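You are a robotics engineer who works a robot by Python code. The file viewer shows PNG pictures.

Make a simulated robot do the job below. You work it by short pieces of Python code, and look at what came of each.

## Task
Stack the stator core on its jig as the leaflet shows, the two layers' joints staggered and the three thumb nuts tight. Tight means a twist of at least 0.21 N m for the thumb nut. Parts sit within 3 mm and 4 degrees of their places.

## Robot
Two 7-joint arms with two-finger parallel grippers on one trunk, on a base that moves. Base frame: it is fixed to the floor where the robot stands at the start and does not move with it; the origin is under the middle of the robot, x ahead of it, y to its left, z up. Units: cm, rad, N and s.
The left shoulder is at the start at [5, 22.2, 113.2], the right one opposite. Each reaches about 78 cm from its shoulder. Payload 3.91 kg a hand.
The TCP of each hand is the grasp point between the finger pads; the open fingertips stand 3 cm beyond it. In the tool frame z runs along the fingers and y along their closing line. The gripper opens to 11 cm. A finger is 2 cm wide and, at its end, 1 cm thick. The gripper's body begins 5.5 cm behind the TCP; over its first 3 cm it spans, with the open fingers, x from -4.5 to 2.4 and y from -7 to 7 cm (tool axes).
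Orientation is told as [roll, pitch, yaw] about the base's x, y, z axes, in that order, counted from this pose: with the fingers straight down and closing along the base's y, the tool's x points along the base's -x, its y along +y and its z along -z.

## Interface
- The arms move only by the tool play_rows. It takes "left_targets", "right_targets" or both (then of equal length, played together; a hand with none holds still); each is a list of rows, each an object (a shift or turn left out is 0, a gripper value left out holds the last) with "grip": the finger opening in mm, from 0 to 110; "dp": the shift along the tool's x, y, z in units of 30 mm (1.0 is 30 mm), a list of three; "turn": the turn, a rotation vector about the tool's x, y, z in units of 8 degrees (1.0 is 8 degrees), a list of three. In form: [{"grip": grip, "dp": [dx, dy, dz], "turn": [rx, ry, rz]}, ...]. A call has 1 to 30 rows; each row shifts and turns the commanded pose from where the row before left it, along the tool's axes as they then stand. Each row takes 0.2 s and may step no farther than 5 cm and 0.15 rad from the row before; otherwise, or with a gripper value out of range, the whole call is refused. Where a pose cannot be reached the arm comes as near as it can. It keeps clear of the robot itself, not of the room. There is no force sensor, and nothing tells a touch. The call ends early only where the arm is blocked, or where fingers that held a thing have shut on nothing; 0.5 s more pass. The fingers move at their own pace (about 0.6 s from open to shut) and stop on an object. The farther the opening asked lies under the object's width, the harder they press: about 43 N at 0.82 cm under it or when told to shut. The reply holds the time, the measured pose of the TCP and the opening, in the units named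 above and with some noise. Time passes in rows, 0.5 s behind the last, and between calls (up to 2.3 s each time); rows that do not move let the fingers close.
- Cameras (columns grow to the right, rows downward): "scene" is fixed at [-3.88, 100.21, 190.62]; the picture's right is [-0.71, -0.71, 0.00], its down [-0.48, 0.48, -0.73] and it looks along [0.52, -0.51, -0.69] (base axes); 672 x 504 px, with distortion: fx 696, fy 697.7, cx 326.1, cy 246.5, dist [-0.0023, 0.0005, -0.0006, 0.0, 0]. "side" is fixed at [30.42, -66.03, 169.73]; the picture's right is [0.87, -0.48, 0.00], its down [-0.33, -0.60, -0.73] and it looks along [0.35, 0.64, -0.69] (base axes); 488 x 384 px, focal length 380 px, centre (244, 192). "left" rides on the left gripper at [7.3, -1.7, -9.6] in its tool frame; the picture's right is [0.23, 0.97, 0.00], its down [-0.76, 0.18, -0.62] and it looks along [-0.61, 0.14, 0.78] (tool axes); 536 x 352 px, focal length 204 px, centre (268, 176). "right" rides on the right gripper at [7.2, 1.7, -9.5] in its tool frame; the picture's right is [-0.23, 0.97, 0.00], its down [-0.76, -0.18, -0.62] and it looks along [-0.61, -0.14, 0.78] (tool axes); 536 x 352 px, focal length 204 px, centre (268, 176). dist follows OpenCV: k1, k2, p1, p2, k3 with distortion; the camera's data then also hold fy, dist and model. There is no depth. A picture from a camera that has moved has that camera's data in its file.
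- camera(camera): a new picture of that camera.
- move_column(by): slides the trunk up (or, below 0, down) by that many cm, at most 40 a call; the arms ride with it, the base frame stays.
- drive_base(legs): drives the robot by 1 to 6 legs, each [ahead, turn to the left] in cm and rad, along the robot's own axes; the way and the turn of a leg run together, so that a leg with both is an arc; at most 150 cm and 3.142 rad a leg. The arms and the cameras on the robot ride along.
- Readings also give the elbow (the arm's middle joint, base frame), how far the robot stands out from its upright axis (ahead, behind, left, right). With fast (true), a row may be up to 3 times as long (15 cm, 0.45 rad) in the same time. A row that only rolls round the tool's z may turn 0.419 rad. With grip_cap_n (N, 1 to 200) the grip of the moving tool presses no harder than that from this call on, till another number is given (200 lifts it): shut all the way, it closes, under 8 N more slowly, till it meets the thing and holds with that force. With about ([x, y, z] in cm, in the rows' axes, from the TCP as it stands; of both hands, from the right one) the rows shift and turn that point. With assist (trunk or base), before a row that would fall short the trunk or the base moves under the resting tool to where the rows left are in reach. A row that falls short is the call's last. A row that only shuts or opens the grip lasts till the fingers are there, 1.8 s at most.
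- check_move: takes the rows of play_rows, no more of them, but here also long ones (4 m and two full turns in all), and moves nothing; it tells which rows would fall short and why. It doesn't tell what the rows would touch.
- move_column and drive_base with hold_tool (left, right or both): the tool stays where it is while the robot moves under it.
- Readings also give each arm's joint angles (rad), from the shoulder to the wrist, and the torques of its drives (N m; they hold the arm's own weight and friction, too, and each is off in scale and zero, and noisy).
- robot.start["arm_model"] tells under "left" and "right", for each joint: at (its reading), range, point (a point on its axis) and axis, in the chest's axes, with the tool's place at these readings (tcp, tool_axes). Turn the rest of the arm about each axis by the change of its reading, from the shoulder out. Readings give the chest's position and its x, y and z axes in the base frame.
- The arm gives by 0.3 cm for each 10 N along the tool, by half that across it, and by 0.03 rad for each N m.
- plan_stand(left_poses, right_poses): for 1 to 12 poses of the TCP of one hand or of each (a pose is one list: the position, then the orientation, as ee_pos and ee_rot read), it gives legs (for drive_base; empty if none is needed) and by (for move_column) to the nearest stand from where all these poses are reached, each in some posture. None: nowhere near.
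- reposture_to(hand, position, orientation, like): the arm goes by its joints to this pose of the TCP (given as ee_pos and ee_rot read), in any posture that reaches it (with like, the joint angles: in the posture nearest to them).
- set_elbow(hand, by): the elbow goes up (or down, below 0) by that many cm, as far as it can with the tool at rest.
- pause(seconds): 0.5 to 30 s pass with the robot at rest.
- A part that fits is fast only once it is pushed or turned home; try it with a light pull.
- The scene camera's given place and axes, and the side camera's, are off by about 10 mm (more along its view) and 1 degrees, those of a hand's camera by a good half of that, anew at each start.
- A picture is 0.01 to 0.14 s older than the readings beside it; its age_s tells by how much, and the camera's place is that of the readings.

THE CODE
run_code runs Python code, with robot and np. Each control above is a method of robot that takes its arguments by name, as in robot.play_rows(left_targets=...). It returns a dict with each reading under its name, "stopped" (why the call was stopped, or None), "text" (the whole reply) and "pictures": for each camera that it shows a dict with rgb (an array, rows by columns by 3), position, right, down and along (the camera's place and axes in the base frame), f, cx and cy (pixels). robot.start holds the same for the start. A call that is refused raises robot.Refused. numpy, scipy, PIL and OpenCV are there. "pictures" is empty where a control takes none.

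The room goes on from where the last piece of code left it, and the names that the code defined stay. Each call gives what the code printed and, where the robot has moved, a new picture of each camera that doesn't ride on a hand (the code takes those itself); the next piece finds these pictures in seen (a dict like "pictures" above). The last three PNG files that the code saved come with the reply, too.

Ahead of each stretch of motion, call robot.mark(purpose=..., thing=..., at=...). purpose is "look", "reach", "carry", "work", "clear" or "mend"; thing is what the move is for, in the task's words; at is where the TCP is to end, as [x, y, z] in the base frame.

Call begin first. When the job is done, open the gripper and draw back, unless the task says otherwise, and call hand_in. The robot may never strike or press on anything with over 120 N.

Request:
begin()

```text
The code runs in /workdir/runs/start0.
t: 0.0
left_ee_pos: [30.71, 38.93, 115.2]
left_ee_rot: [0.001, 0.001, 0.001]
left_grip_width: 10.97
left_joint angles: [0.206, 2.073, 0.182, 1.909, 2.18, -1.751, 0.389]
left_joint torques: [4.47, 8.56, 4.52, -3.21, -0.01, -0.05, 0.12]
left_elbow: [3.86, 48.5, 127.86]
right_ee_pos: [34.09, 2.56, 120.64]
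right_ee_rot: [-0.001, -0.001, 0.0]
right_grip_width: 11.0
right_joint angles: [2.115, 0.126, -1.321, 1.454, 2.103, -1.909, 1.492]
right_joint torques: [8.86, 2.27, 4.23, -1.49, -0.02, -0.05, 0.07]
right_elbow: [30.39, -24.03, 129.12]
trunk travel left (down, up): [-37.4, 10.8]
robot x, y, heading: [0.11, -0.04, 0.003]
stands out: [38.6, 29.3, 55.3, 30.3]
chest position: [0.02, -0.04, 113.28]
chest axes: [[1.0, 0.0, 0.0], [0.0, 1.0, 0.0], [0.0, 0.0, 1.0]]
at 0 s; pictures: scene, side
```

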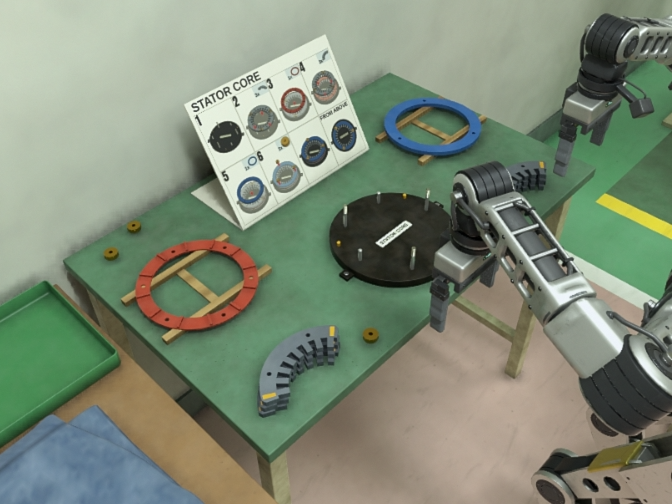

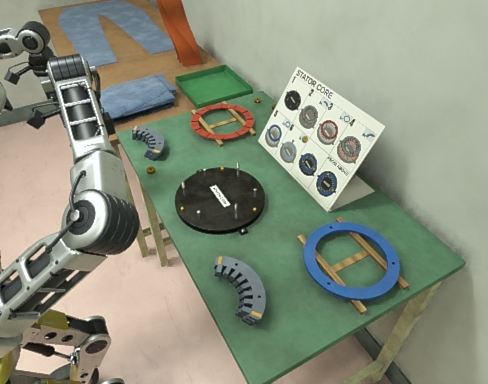

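```python
import numpy as np, cv2
from PIL import Image
print(robot.start.keys())
print(robot.start['arm_model'])
P={}
for c in ['scene','side','left','right']:
    r=robot.camera(camera=c)
    p=r['pictures'][c]; P[c]=p
    print(c,{k:v for k,v in p.items() if k!='rgb'})
    Image.fromarray(p['rgb']).save(f'{c}0.png')
def crop(img,box,s,name):
    im=Image.fromarray(img).crop(box)
    im=im.resize((im.width*s,im.height*s),Image.LANCZOS); im.save(name)
crop(P['scene']['rgb'],(175,25,385,235),5,'leaf.png')
crop(P['left']['rgb'],(0,0,536,352),2,'l.png')
crop(P['right']['rgb'],(0,0,536,352),2,'r.png')
```

```text
dict_keys(['stopped', 'text', 't', 'left_ee_pos', 'left_ee_rot', 'left_grip_width', 'left_joint angles', 'left_joint torques', 'left_elbow', 'right_ee_pos', 'right_ee_rot', 'right_grip_width', 'right_joint angles', 'right_joint torques', 'right_elbow', 'trunk travel left (down, up)', 'robot x, y, heading', 'stands out', 'chest position', 'chest axes', 'pictures', 'arm_model'])
{'left': {'at': [0.2056, 2.07275, 0.18134, 1.90974, 2.17922, -1.75039, 0.38938], 'range': [[-1.15192, 2.96706], [-0.40143, 2.56563], [-2.56563, 2.56563], [0.03491, 2.51327], [-2.86234, 2.86234], [-2.00713, 2.00713], [-3.00197, 3.00197]], 'point': [[5.0, 15.78, 0.0], [5.0, 22.22, 0.0], [4.12, 30.05, 4.21], [3.94, 48.14, 14.73], [12.76, 46.29, 17.5], [30.59, 38.98, 21.0], [30.59, 38.98, 15.5]], 'axis': [[0.0, -1.0, 0.0], [0.9789, 0.0, 0.2041], [0.0982, -0.8766, -0.4711], [0.3526, 0.4733, -0.8072], [-0.9103, 0.3734, -0.1787], [-0.3795, -0.9252, -0.0001], [-0.0001, -0.0001, 1.0]], 'slides': [False, False, False, False, False, False, False], 'tcp': [30.59, 38.98, 2.0], 'tool_axes': [[-1.0, -0.0001, -0.0001], [-0.0001, 1.0, 0.0001], [0.0001, 0.0001, -1.0]]}, 'right': {'at': [2.11516, 0.12636, -1.32052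, 1.45456, 2.10277, -1.90991, 1.49156], 'range': [[-1.15192, 2.96706], [-0.40143, 2.56563], [-2.56563, 2.56563], [0.03491, 2.51327], [-2.86234, 2.86234], [-2.00713, 2.00713], [-3.00197, 3.00197]], 'point': [[5.0, -15.78, 0.0], [5.0, -22.22, 0.0], [12.58, -23.35, 4.59], [30.21, -24.05, 15.84], [32.59, -15.86, 19.86], [34.05, 2.55, 26.38], [34.05, 2.55, 20.88]], 'axis': [[0.0, -1.0, 0.0], [0.5179, 0.0, -0.8555], [0.8486, -0.1261, 0.5137], [-0.5285, -0.2457, 0.8126], [0.0747, 0.94, 0.3328], [0.9969, -0.0793, 0.0001], [0.0001, 0.0002, -1.0]], 'slides': [False, False, False, False, False, False, False], 'tcp': [34.05, 2.55, 7.38], 'tool_axes': [[-1.0, 0.0002, -0.0001], [0.0002, 1.0, 0.0002], [0.0001, 0.0002, -1.0]]}}
scene {'position': array([ -3.88, 100.21, 190.62]), 'right': array([-0.7069, -0.7073,  0.    ]), 'down': array([-0.4846,  0.4843, -0.7284]), 'along': array([ 0.5152, -0.5149, -0.6851]), 'f': 696.0, 'cx': 326.1, 'cy': 246.5, 'fy': 697.7, 'dist': array([-0.0023,  0.0005, -0.0006,  0.    ,  0.    ]), 'model': 'radial', 'age_s': 0.055}
side {'position': array([ 30.42, -66.03, 169.73]), 'right': array([ 0.8745, -0.485 ,  0.    ]), 'down': array([-0.3324, -0.5993, -0.7283]), 'along': array([ 0.3532,  0.6369, -0.6853]), 'f': 379.6, 'cx': 244.0, 'cy': 192.0, 'age_s': 0.108}
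left {'position': array([ 23.34,  37.23, 124.77]), 'right': array([-2.261e-01,  9.741e-01, -3.000e-04]), 'down': array([0.7618, 0.177 , 0.6232]), 'along': array([ 0.607 ,  0.1407, -0.7821]), 'f': 203.8, 'cx': 268.0, 'cy': 176.0, 'age_s': 0.041}
right {'position': array([ 26.79,   4.15, 130.04]), 'right': array([0.2285, 0.9736, 0.0023]), 'down': array([ 0.7593, -0.1796,  0.6254]), 'along': array([ 0.6092, -0.1412, -0.7803]), 'f': 203.8, 'cx': 268.0, 'cy': 176.0, 'age_s': 0.021}
at 0 s; pictures: leaf.png, l.png, r.png
```

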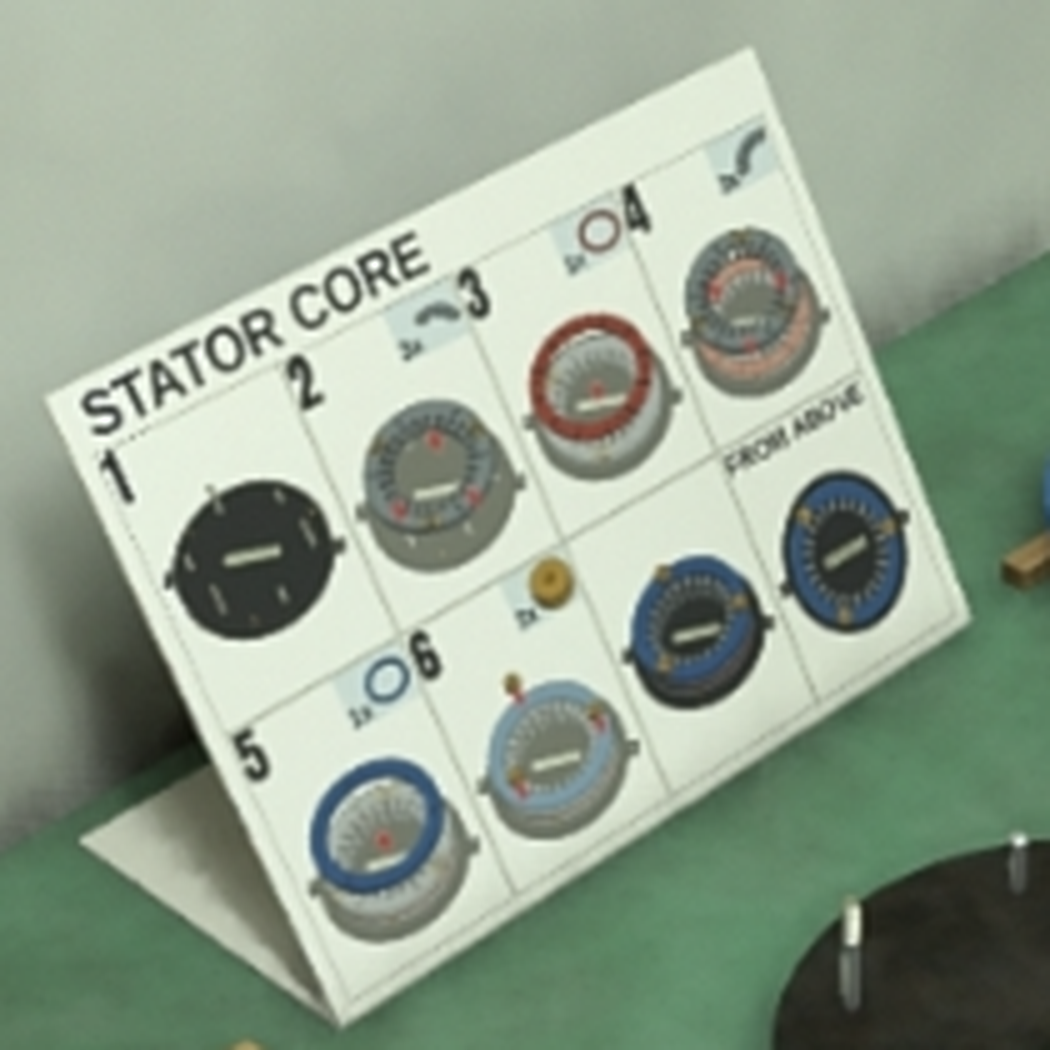

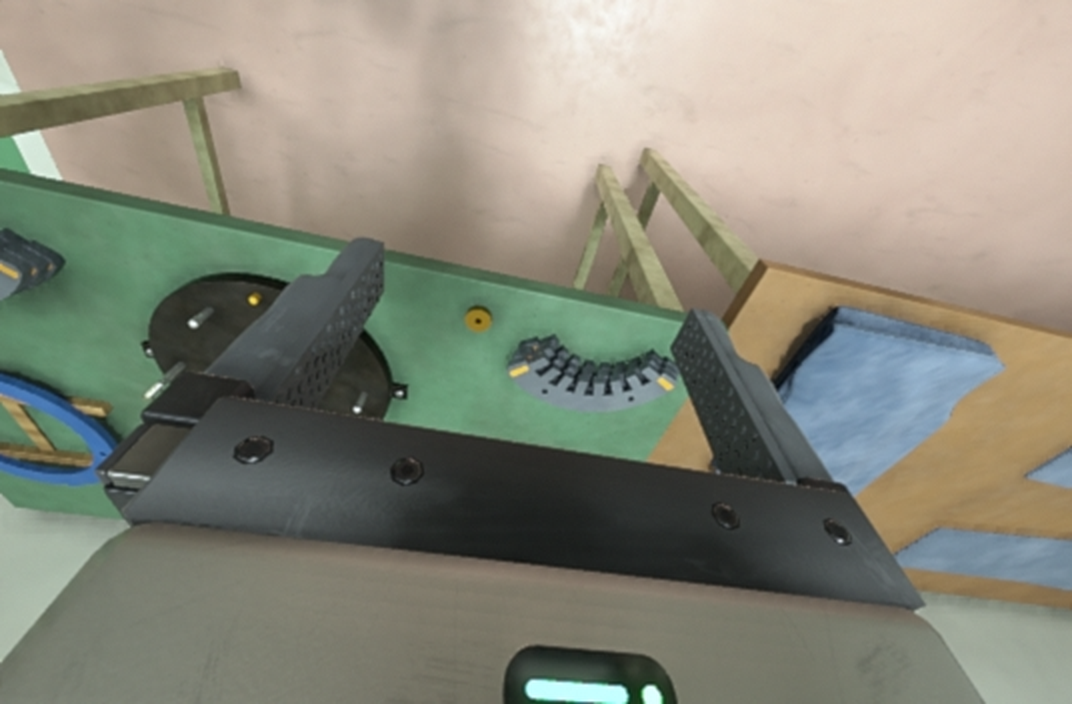

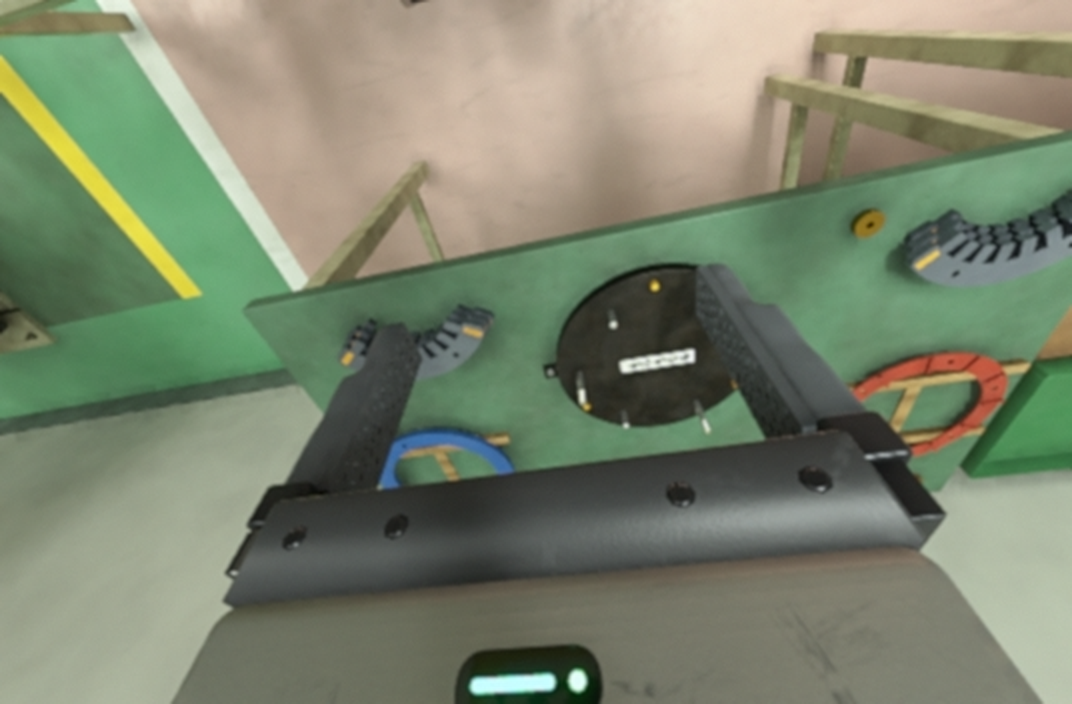

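```python
def snap(c,n=1):
    acc=None
    for i in range(n):
        p=robot.camera(camera=c)['pictures'][c]
        acc=p['rgb'].astype(float) if acc is None else acc+p['rgb']
    q=dict(p); q['rgb']=np.clip(acc/n+0.5,0,255).astype(np.uint8); return q
for c in ['scene','side','left','right']:
    P[c]=snap(c,8)
P0=dict(P)
def crop(img,box,s,name,grid=0):
    im=Image.fromarray(img).crop(box)
    im=im.resize((int(im.width*s),int(im.height*s)),Image.BICUBIC)
    if grid:
        from PIL import ImageDraw
        d=ImageDraw.Draw(im)
        for x in range((box[0]//grid+1)*grid,box[2],grid):
            X=(x+0.5-box[0])*s; d.line([(X,0),(X,8)],fill=(255,255,0)); d.text((X+2,8),str(x),fill=(255,255,0))
        for y in range((box[1]//grid+1)*grid,box[3],grid):
            Y=(y+0.5-box[1])*s; d.line([(0,Y),(8,Y)],fill=(255,255,0)); d.text((10,Y-5),str(y),fill=(255,255,0))
    im.save(name)
crop(P['scene']['rgb'],(320,175,470,300),7,'a.png',10)
crop(P['side']['rgb'],(165,150,275,245),9,'b.png',10)
crop(P['scene']['rgb'],(245,305,395,430),7,'c.png',10)
```

```text
at 0 s; pictures: a.png, b.png, c.png
```

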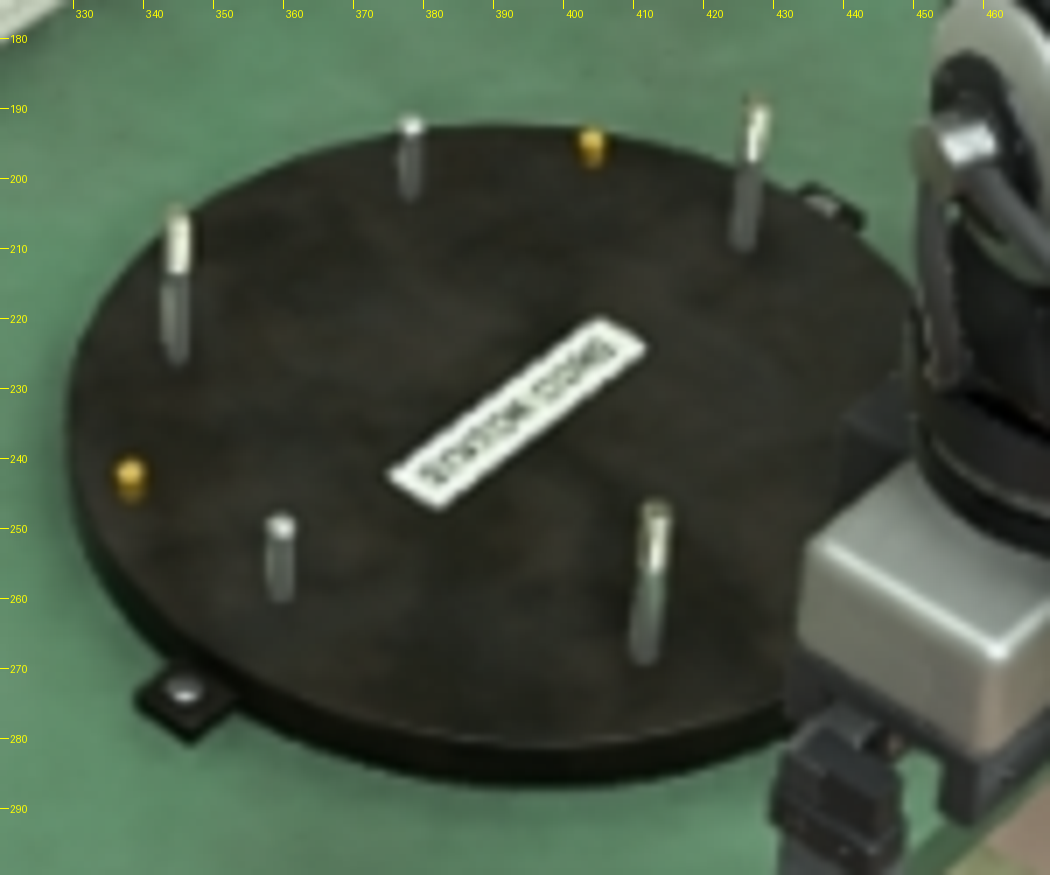

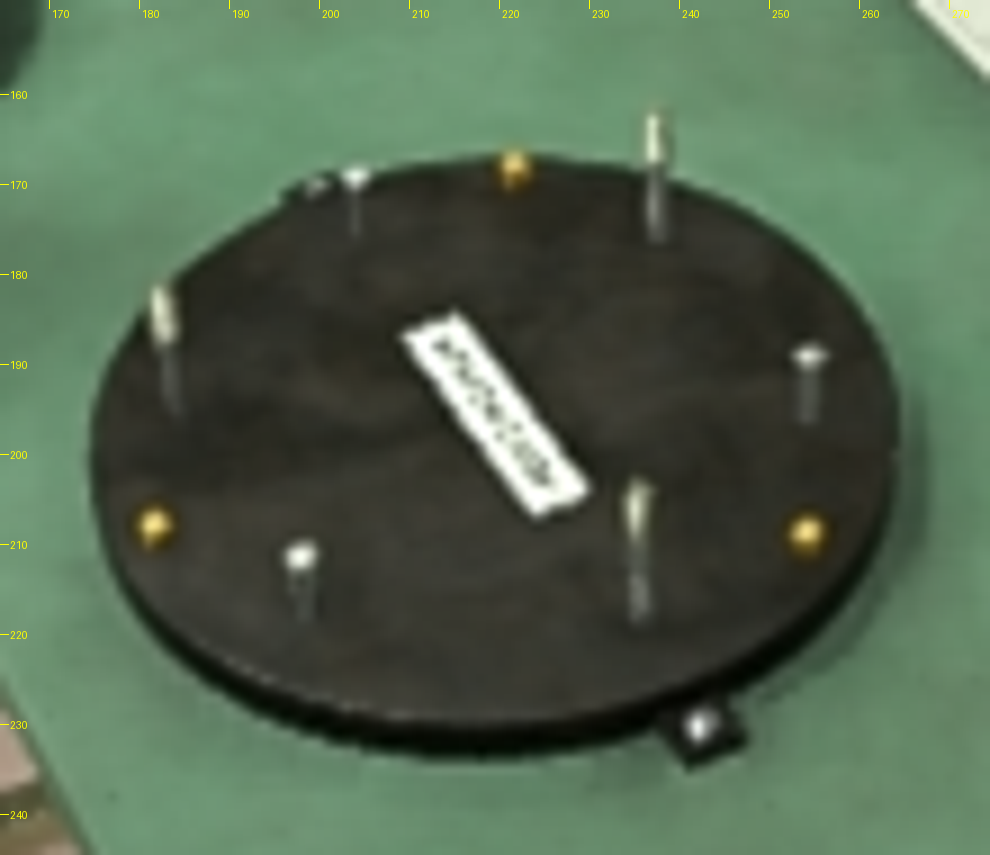

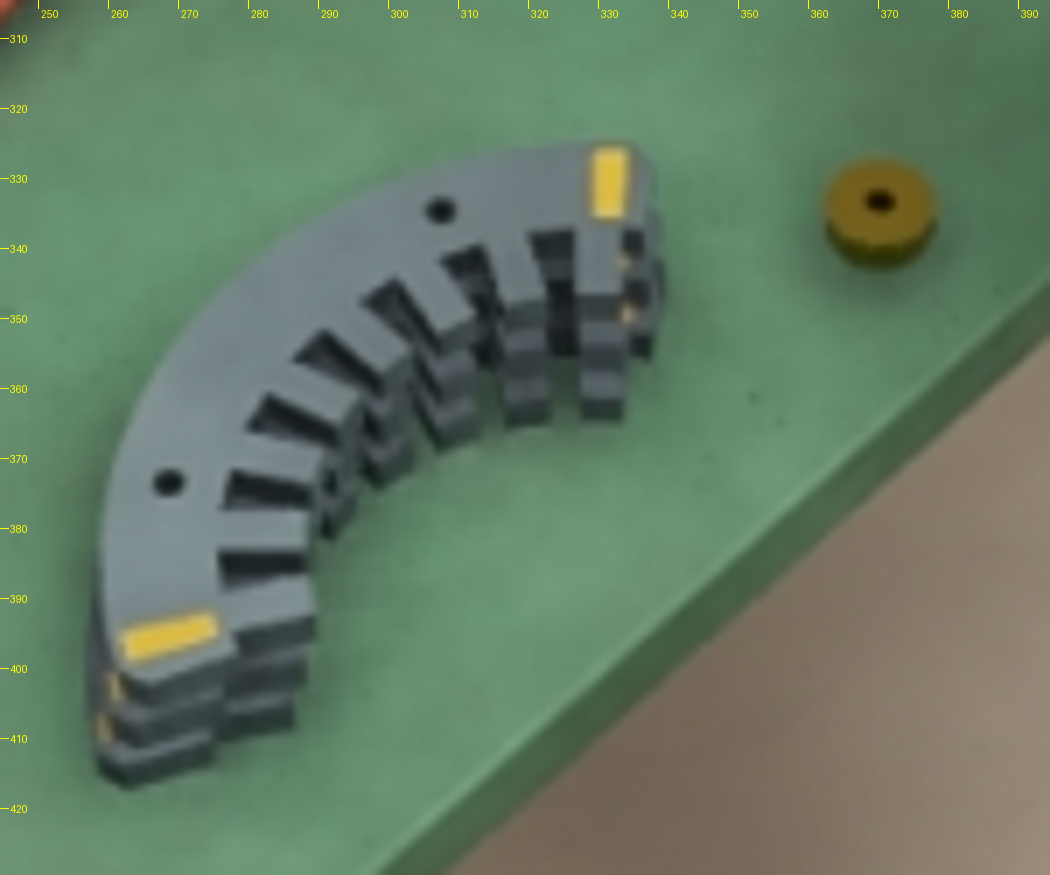

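```python
crop(P['scene']['rgb'],(95,210,280,350),6,'a.png',10)
crop(P['side']['rgb'],(200,205,420,335),5,'b.png',10)
crop(P['scene']['rgb'],(365,85,560,200),6,'c.png',10)
```

```text
at 0 s; pictures: a.png, b.png, c.png
```

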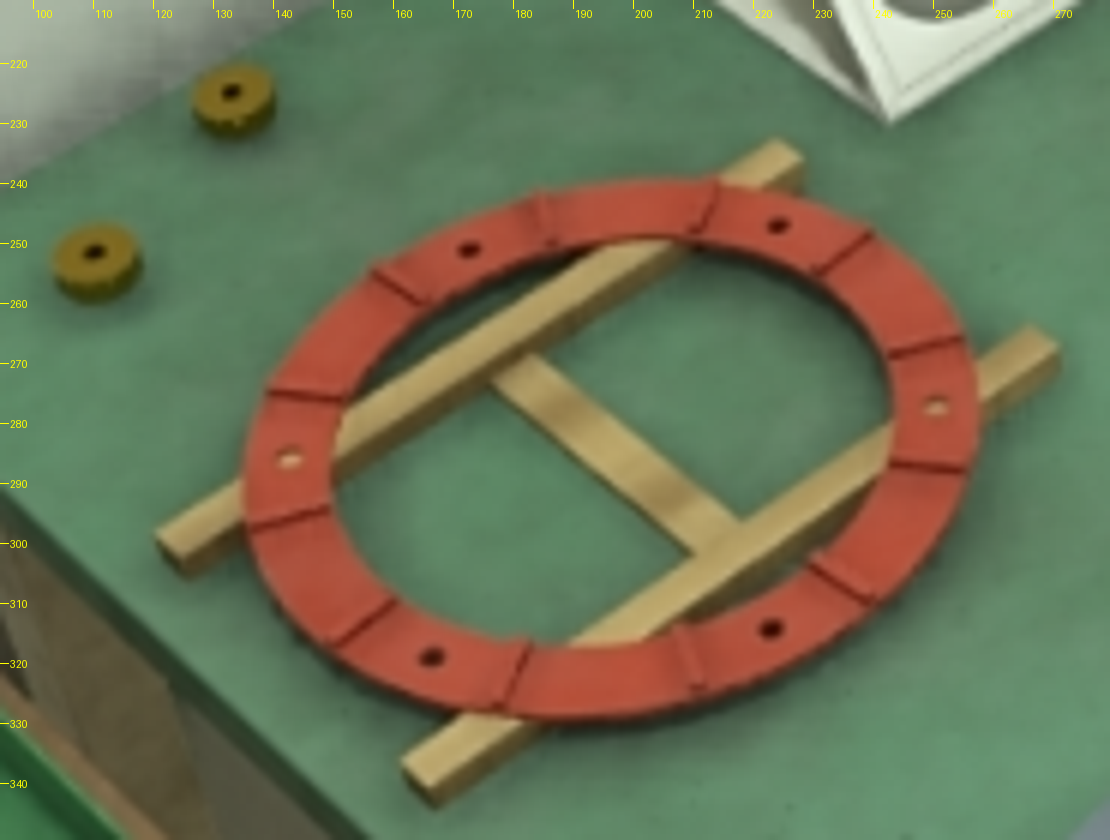

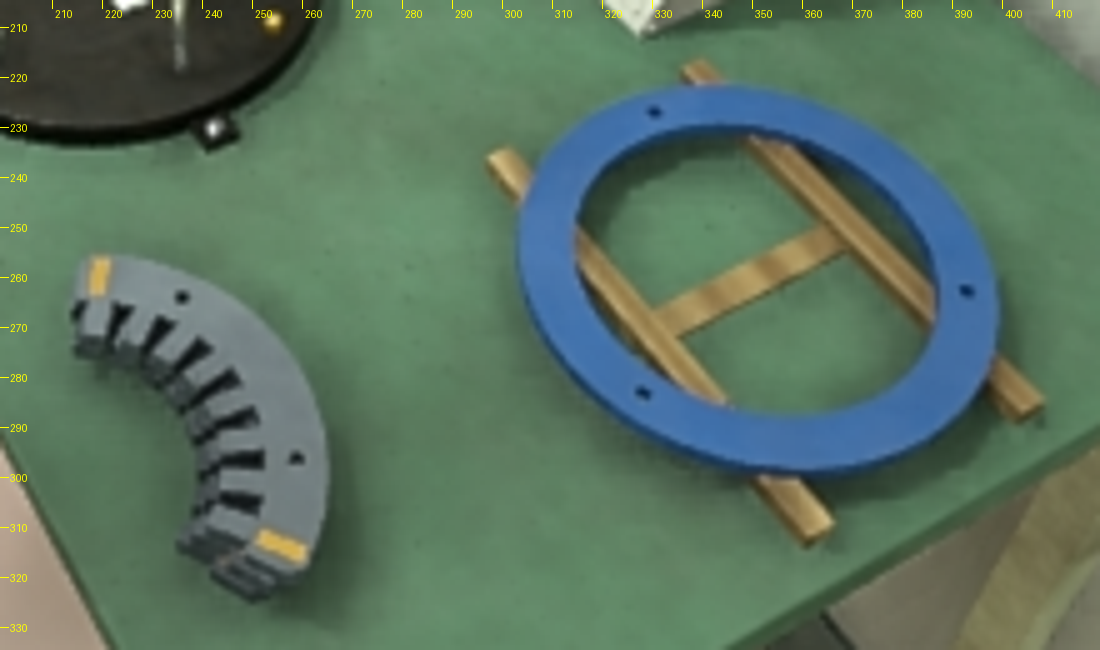

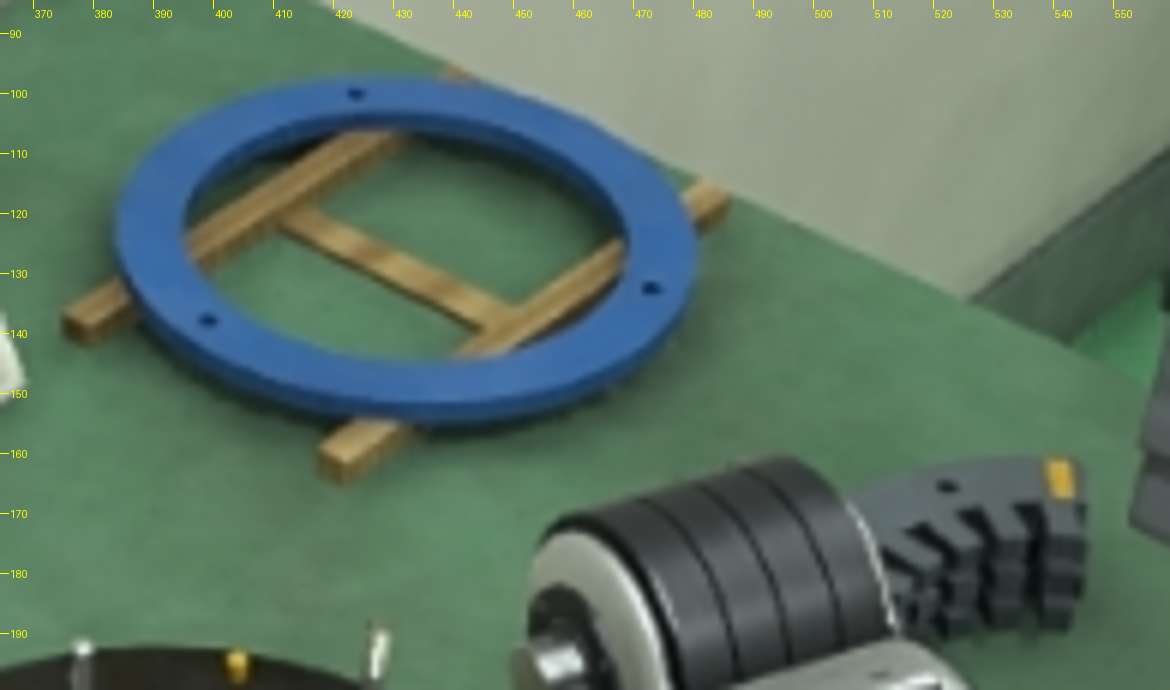

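```python
def rect(img,pts,name,W=1500,H=1000):
    M=cv2.getPerspectiveTransform(np.float32(pts),np.float32([[0,0],[W,0],[W,H],[0,H]]))
    o=cv2.warpPerspective(img,M,(W,H),flags=cv2.INTER_CUBIC); Image.fromarray(o).save(name)
rect(P['scene']['rgb'],[(175+46/5-.5,25+397/5-.5),(175+750/5-.5,25+46/5-.5),(175+971/5-.5,25+620/5-.5),(175+340/5-.5,25+1026/5-.5)],'a.png')
rect(P['side']['rgb'],[(297,66),(383,126),(329,211),(260,142)],'b.png')
```

```text
at 0 s; pictures: a.png, b.png
```

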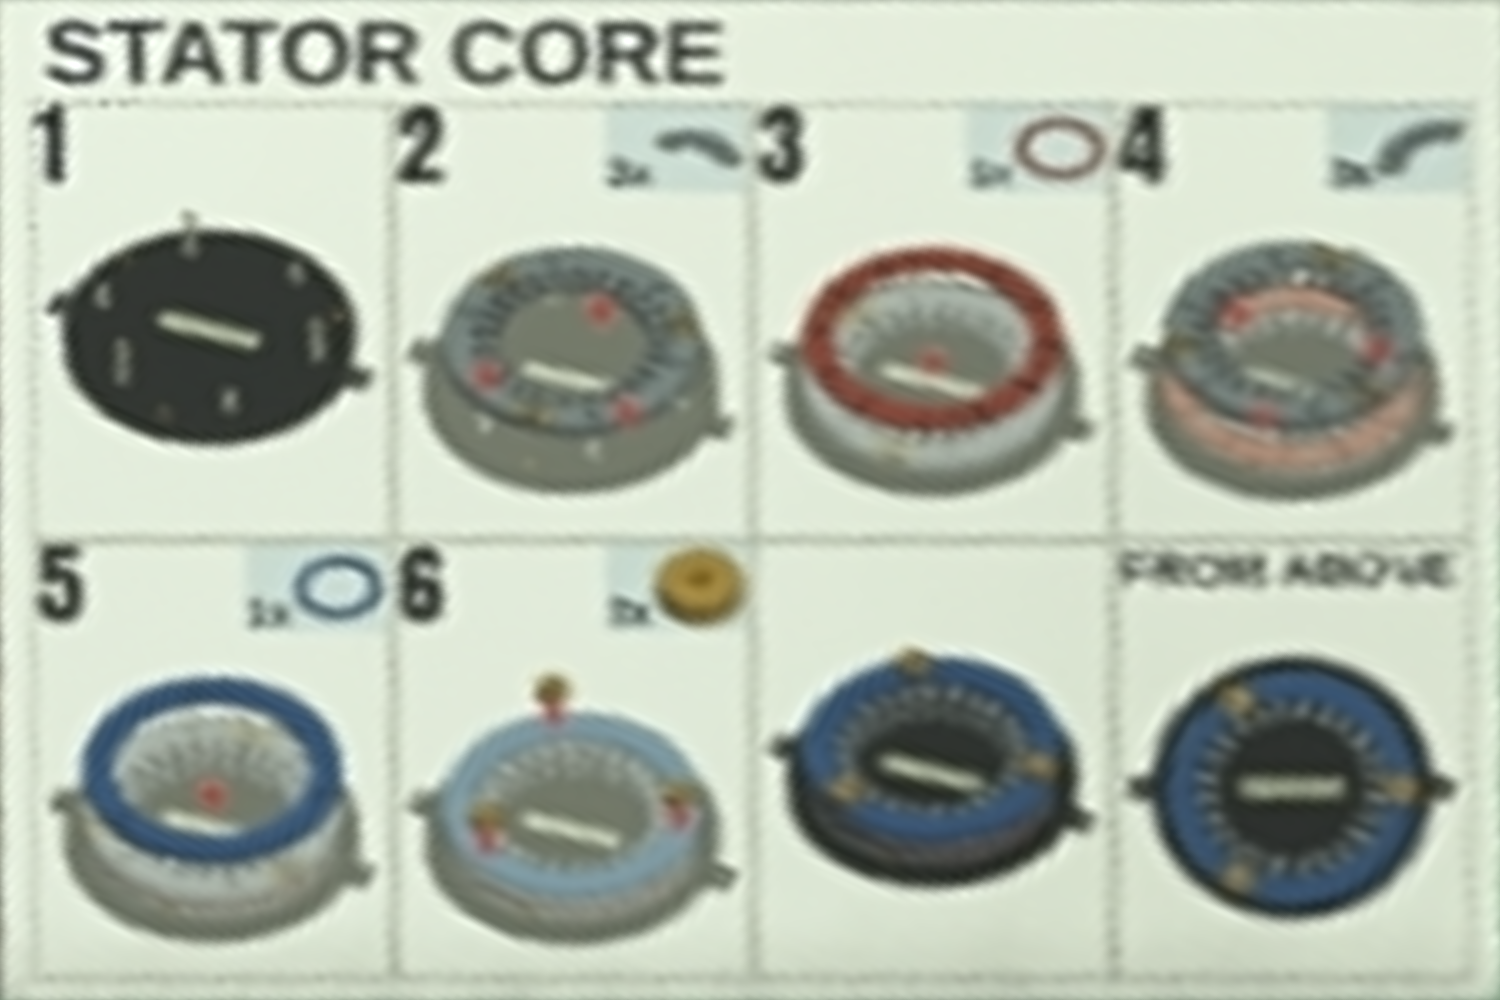

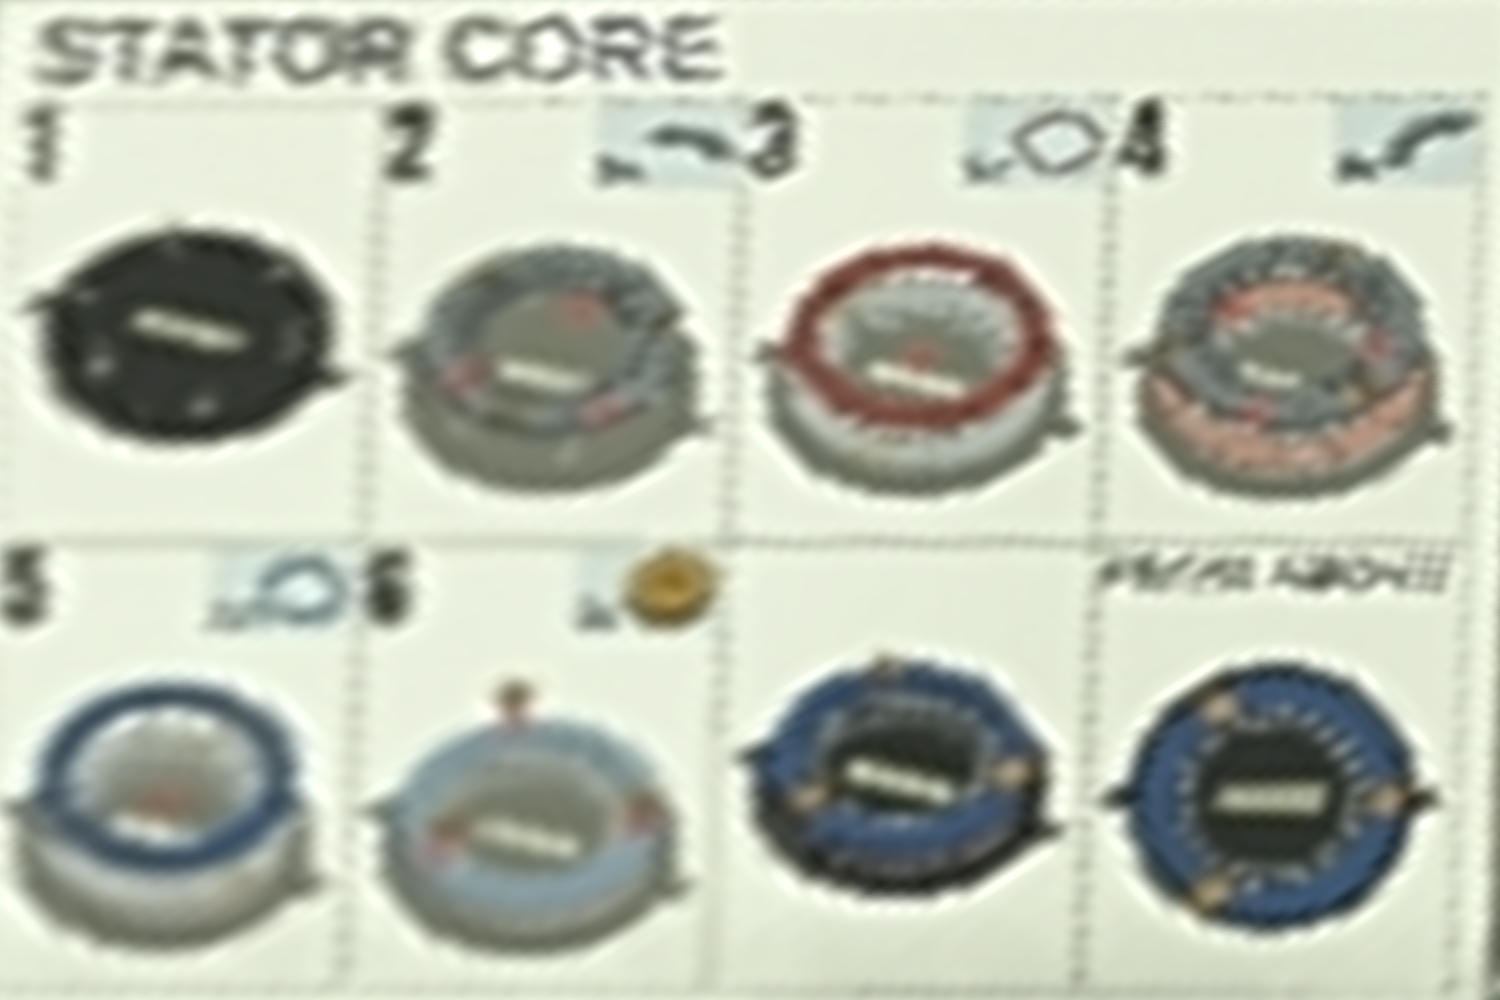

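```python
crop(P['right']['rgb'],(265,120,385,230),9,'a.png',10)
crop(P['left']['rgb'],(60,125,215,220),7,'b.png',10)
crop(P['left']['rgb'],(225,140,350,220),9,'c.png',10)
```

```text
at 0 s; pictures: a.png, b.png, c.png
```

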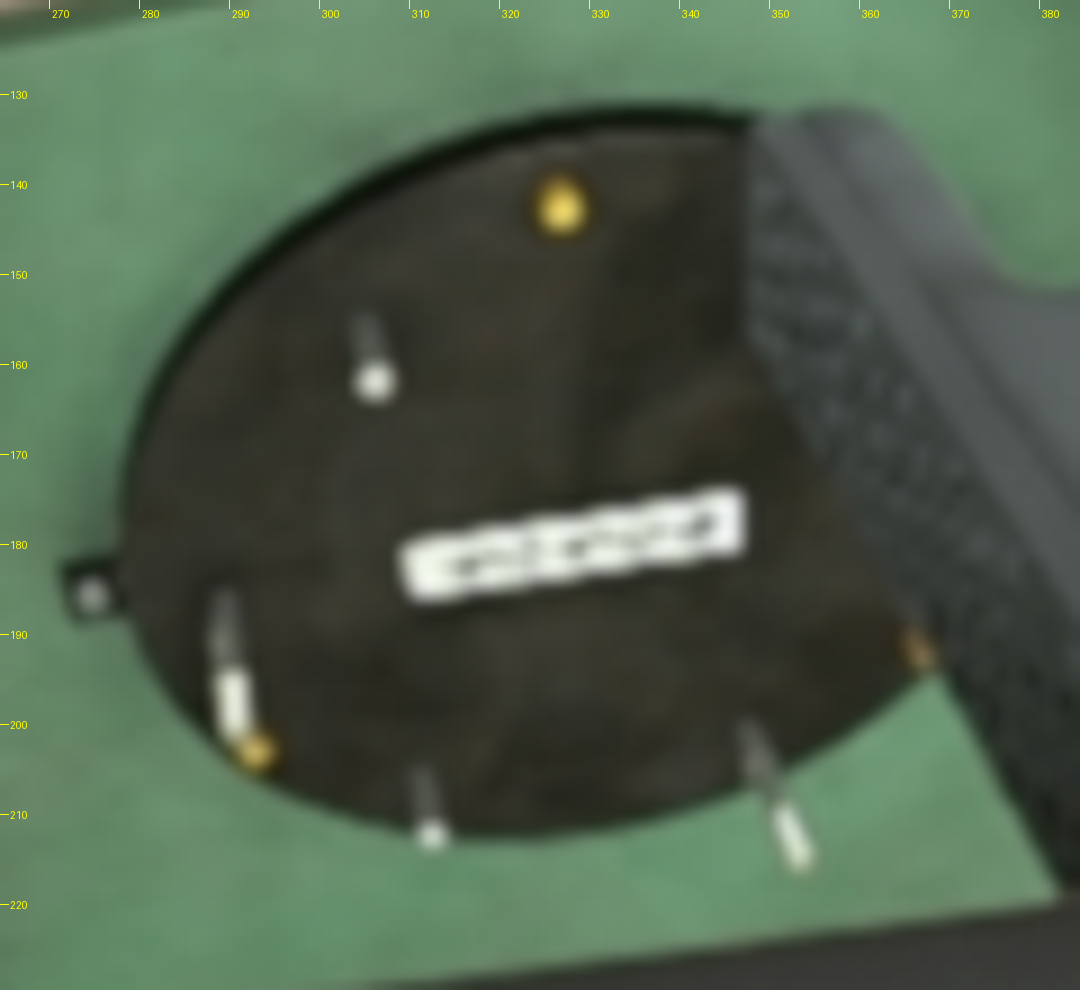

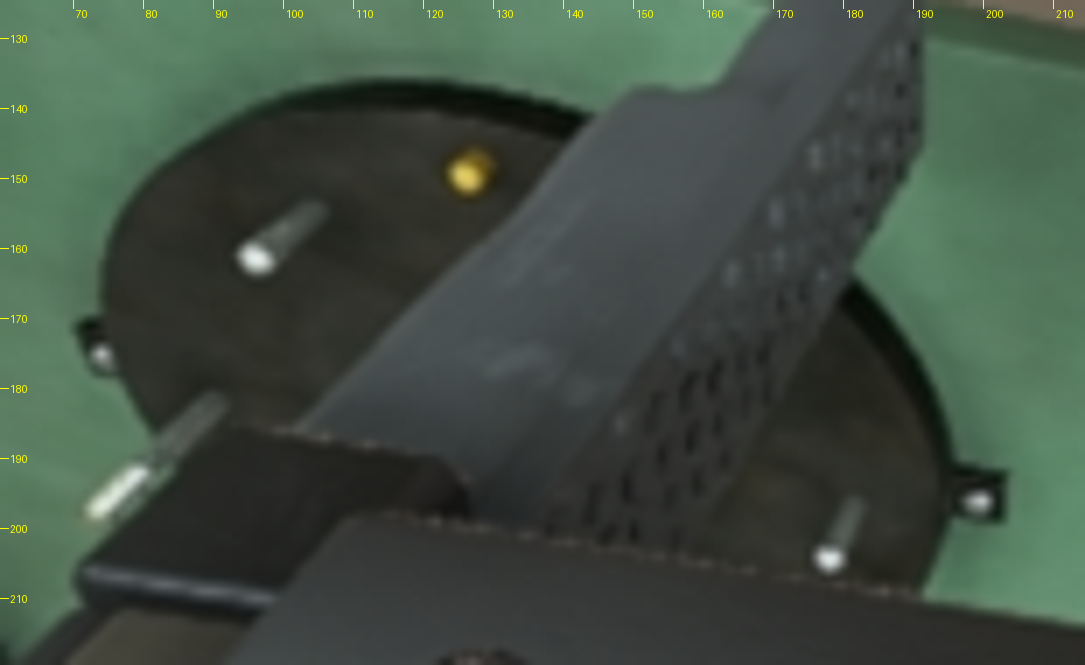

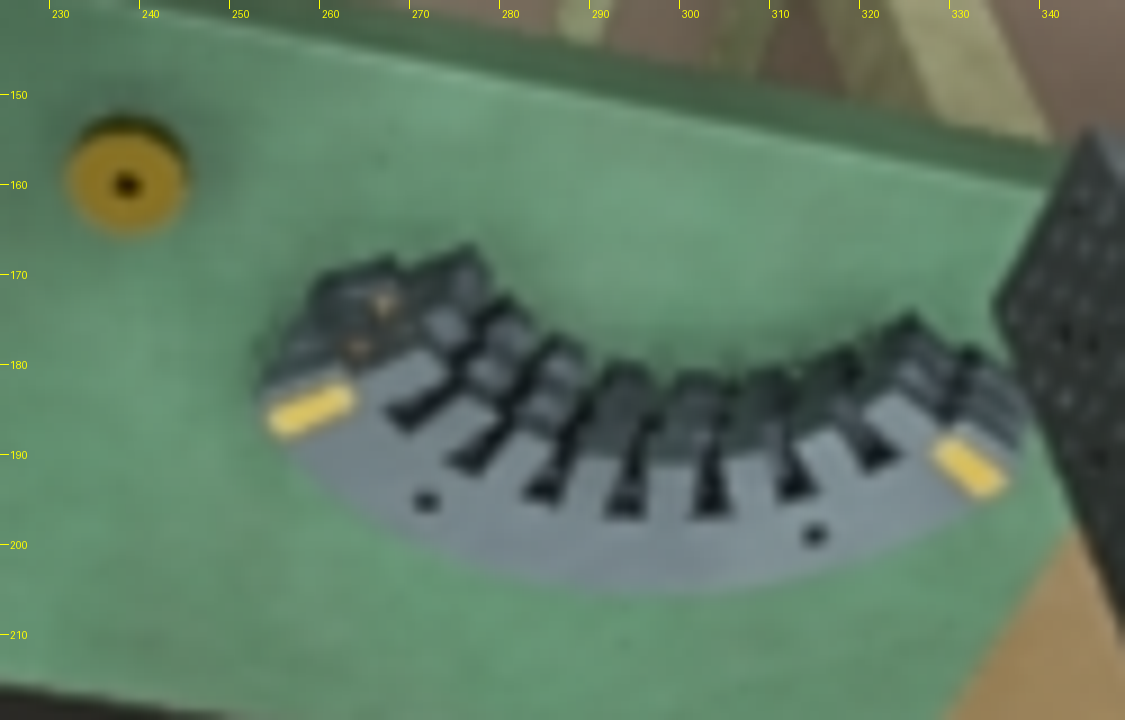

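```python
crop(P['right']['rgb'],(410,85,536,250),6,'a.png',10)
crop(P['side']['rgb'],(120,88,285,185),7,'b.png',10)
crop(P['right']['rgb'],(160,140,270,250),9,'c.png',10)
```

```text
at 0 s; pictures: a.png, b.png, c.png
```

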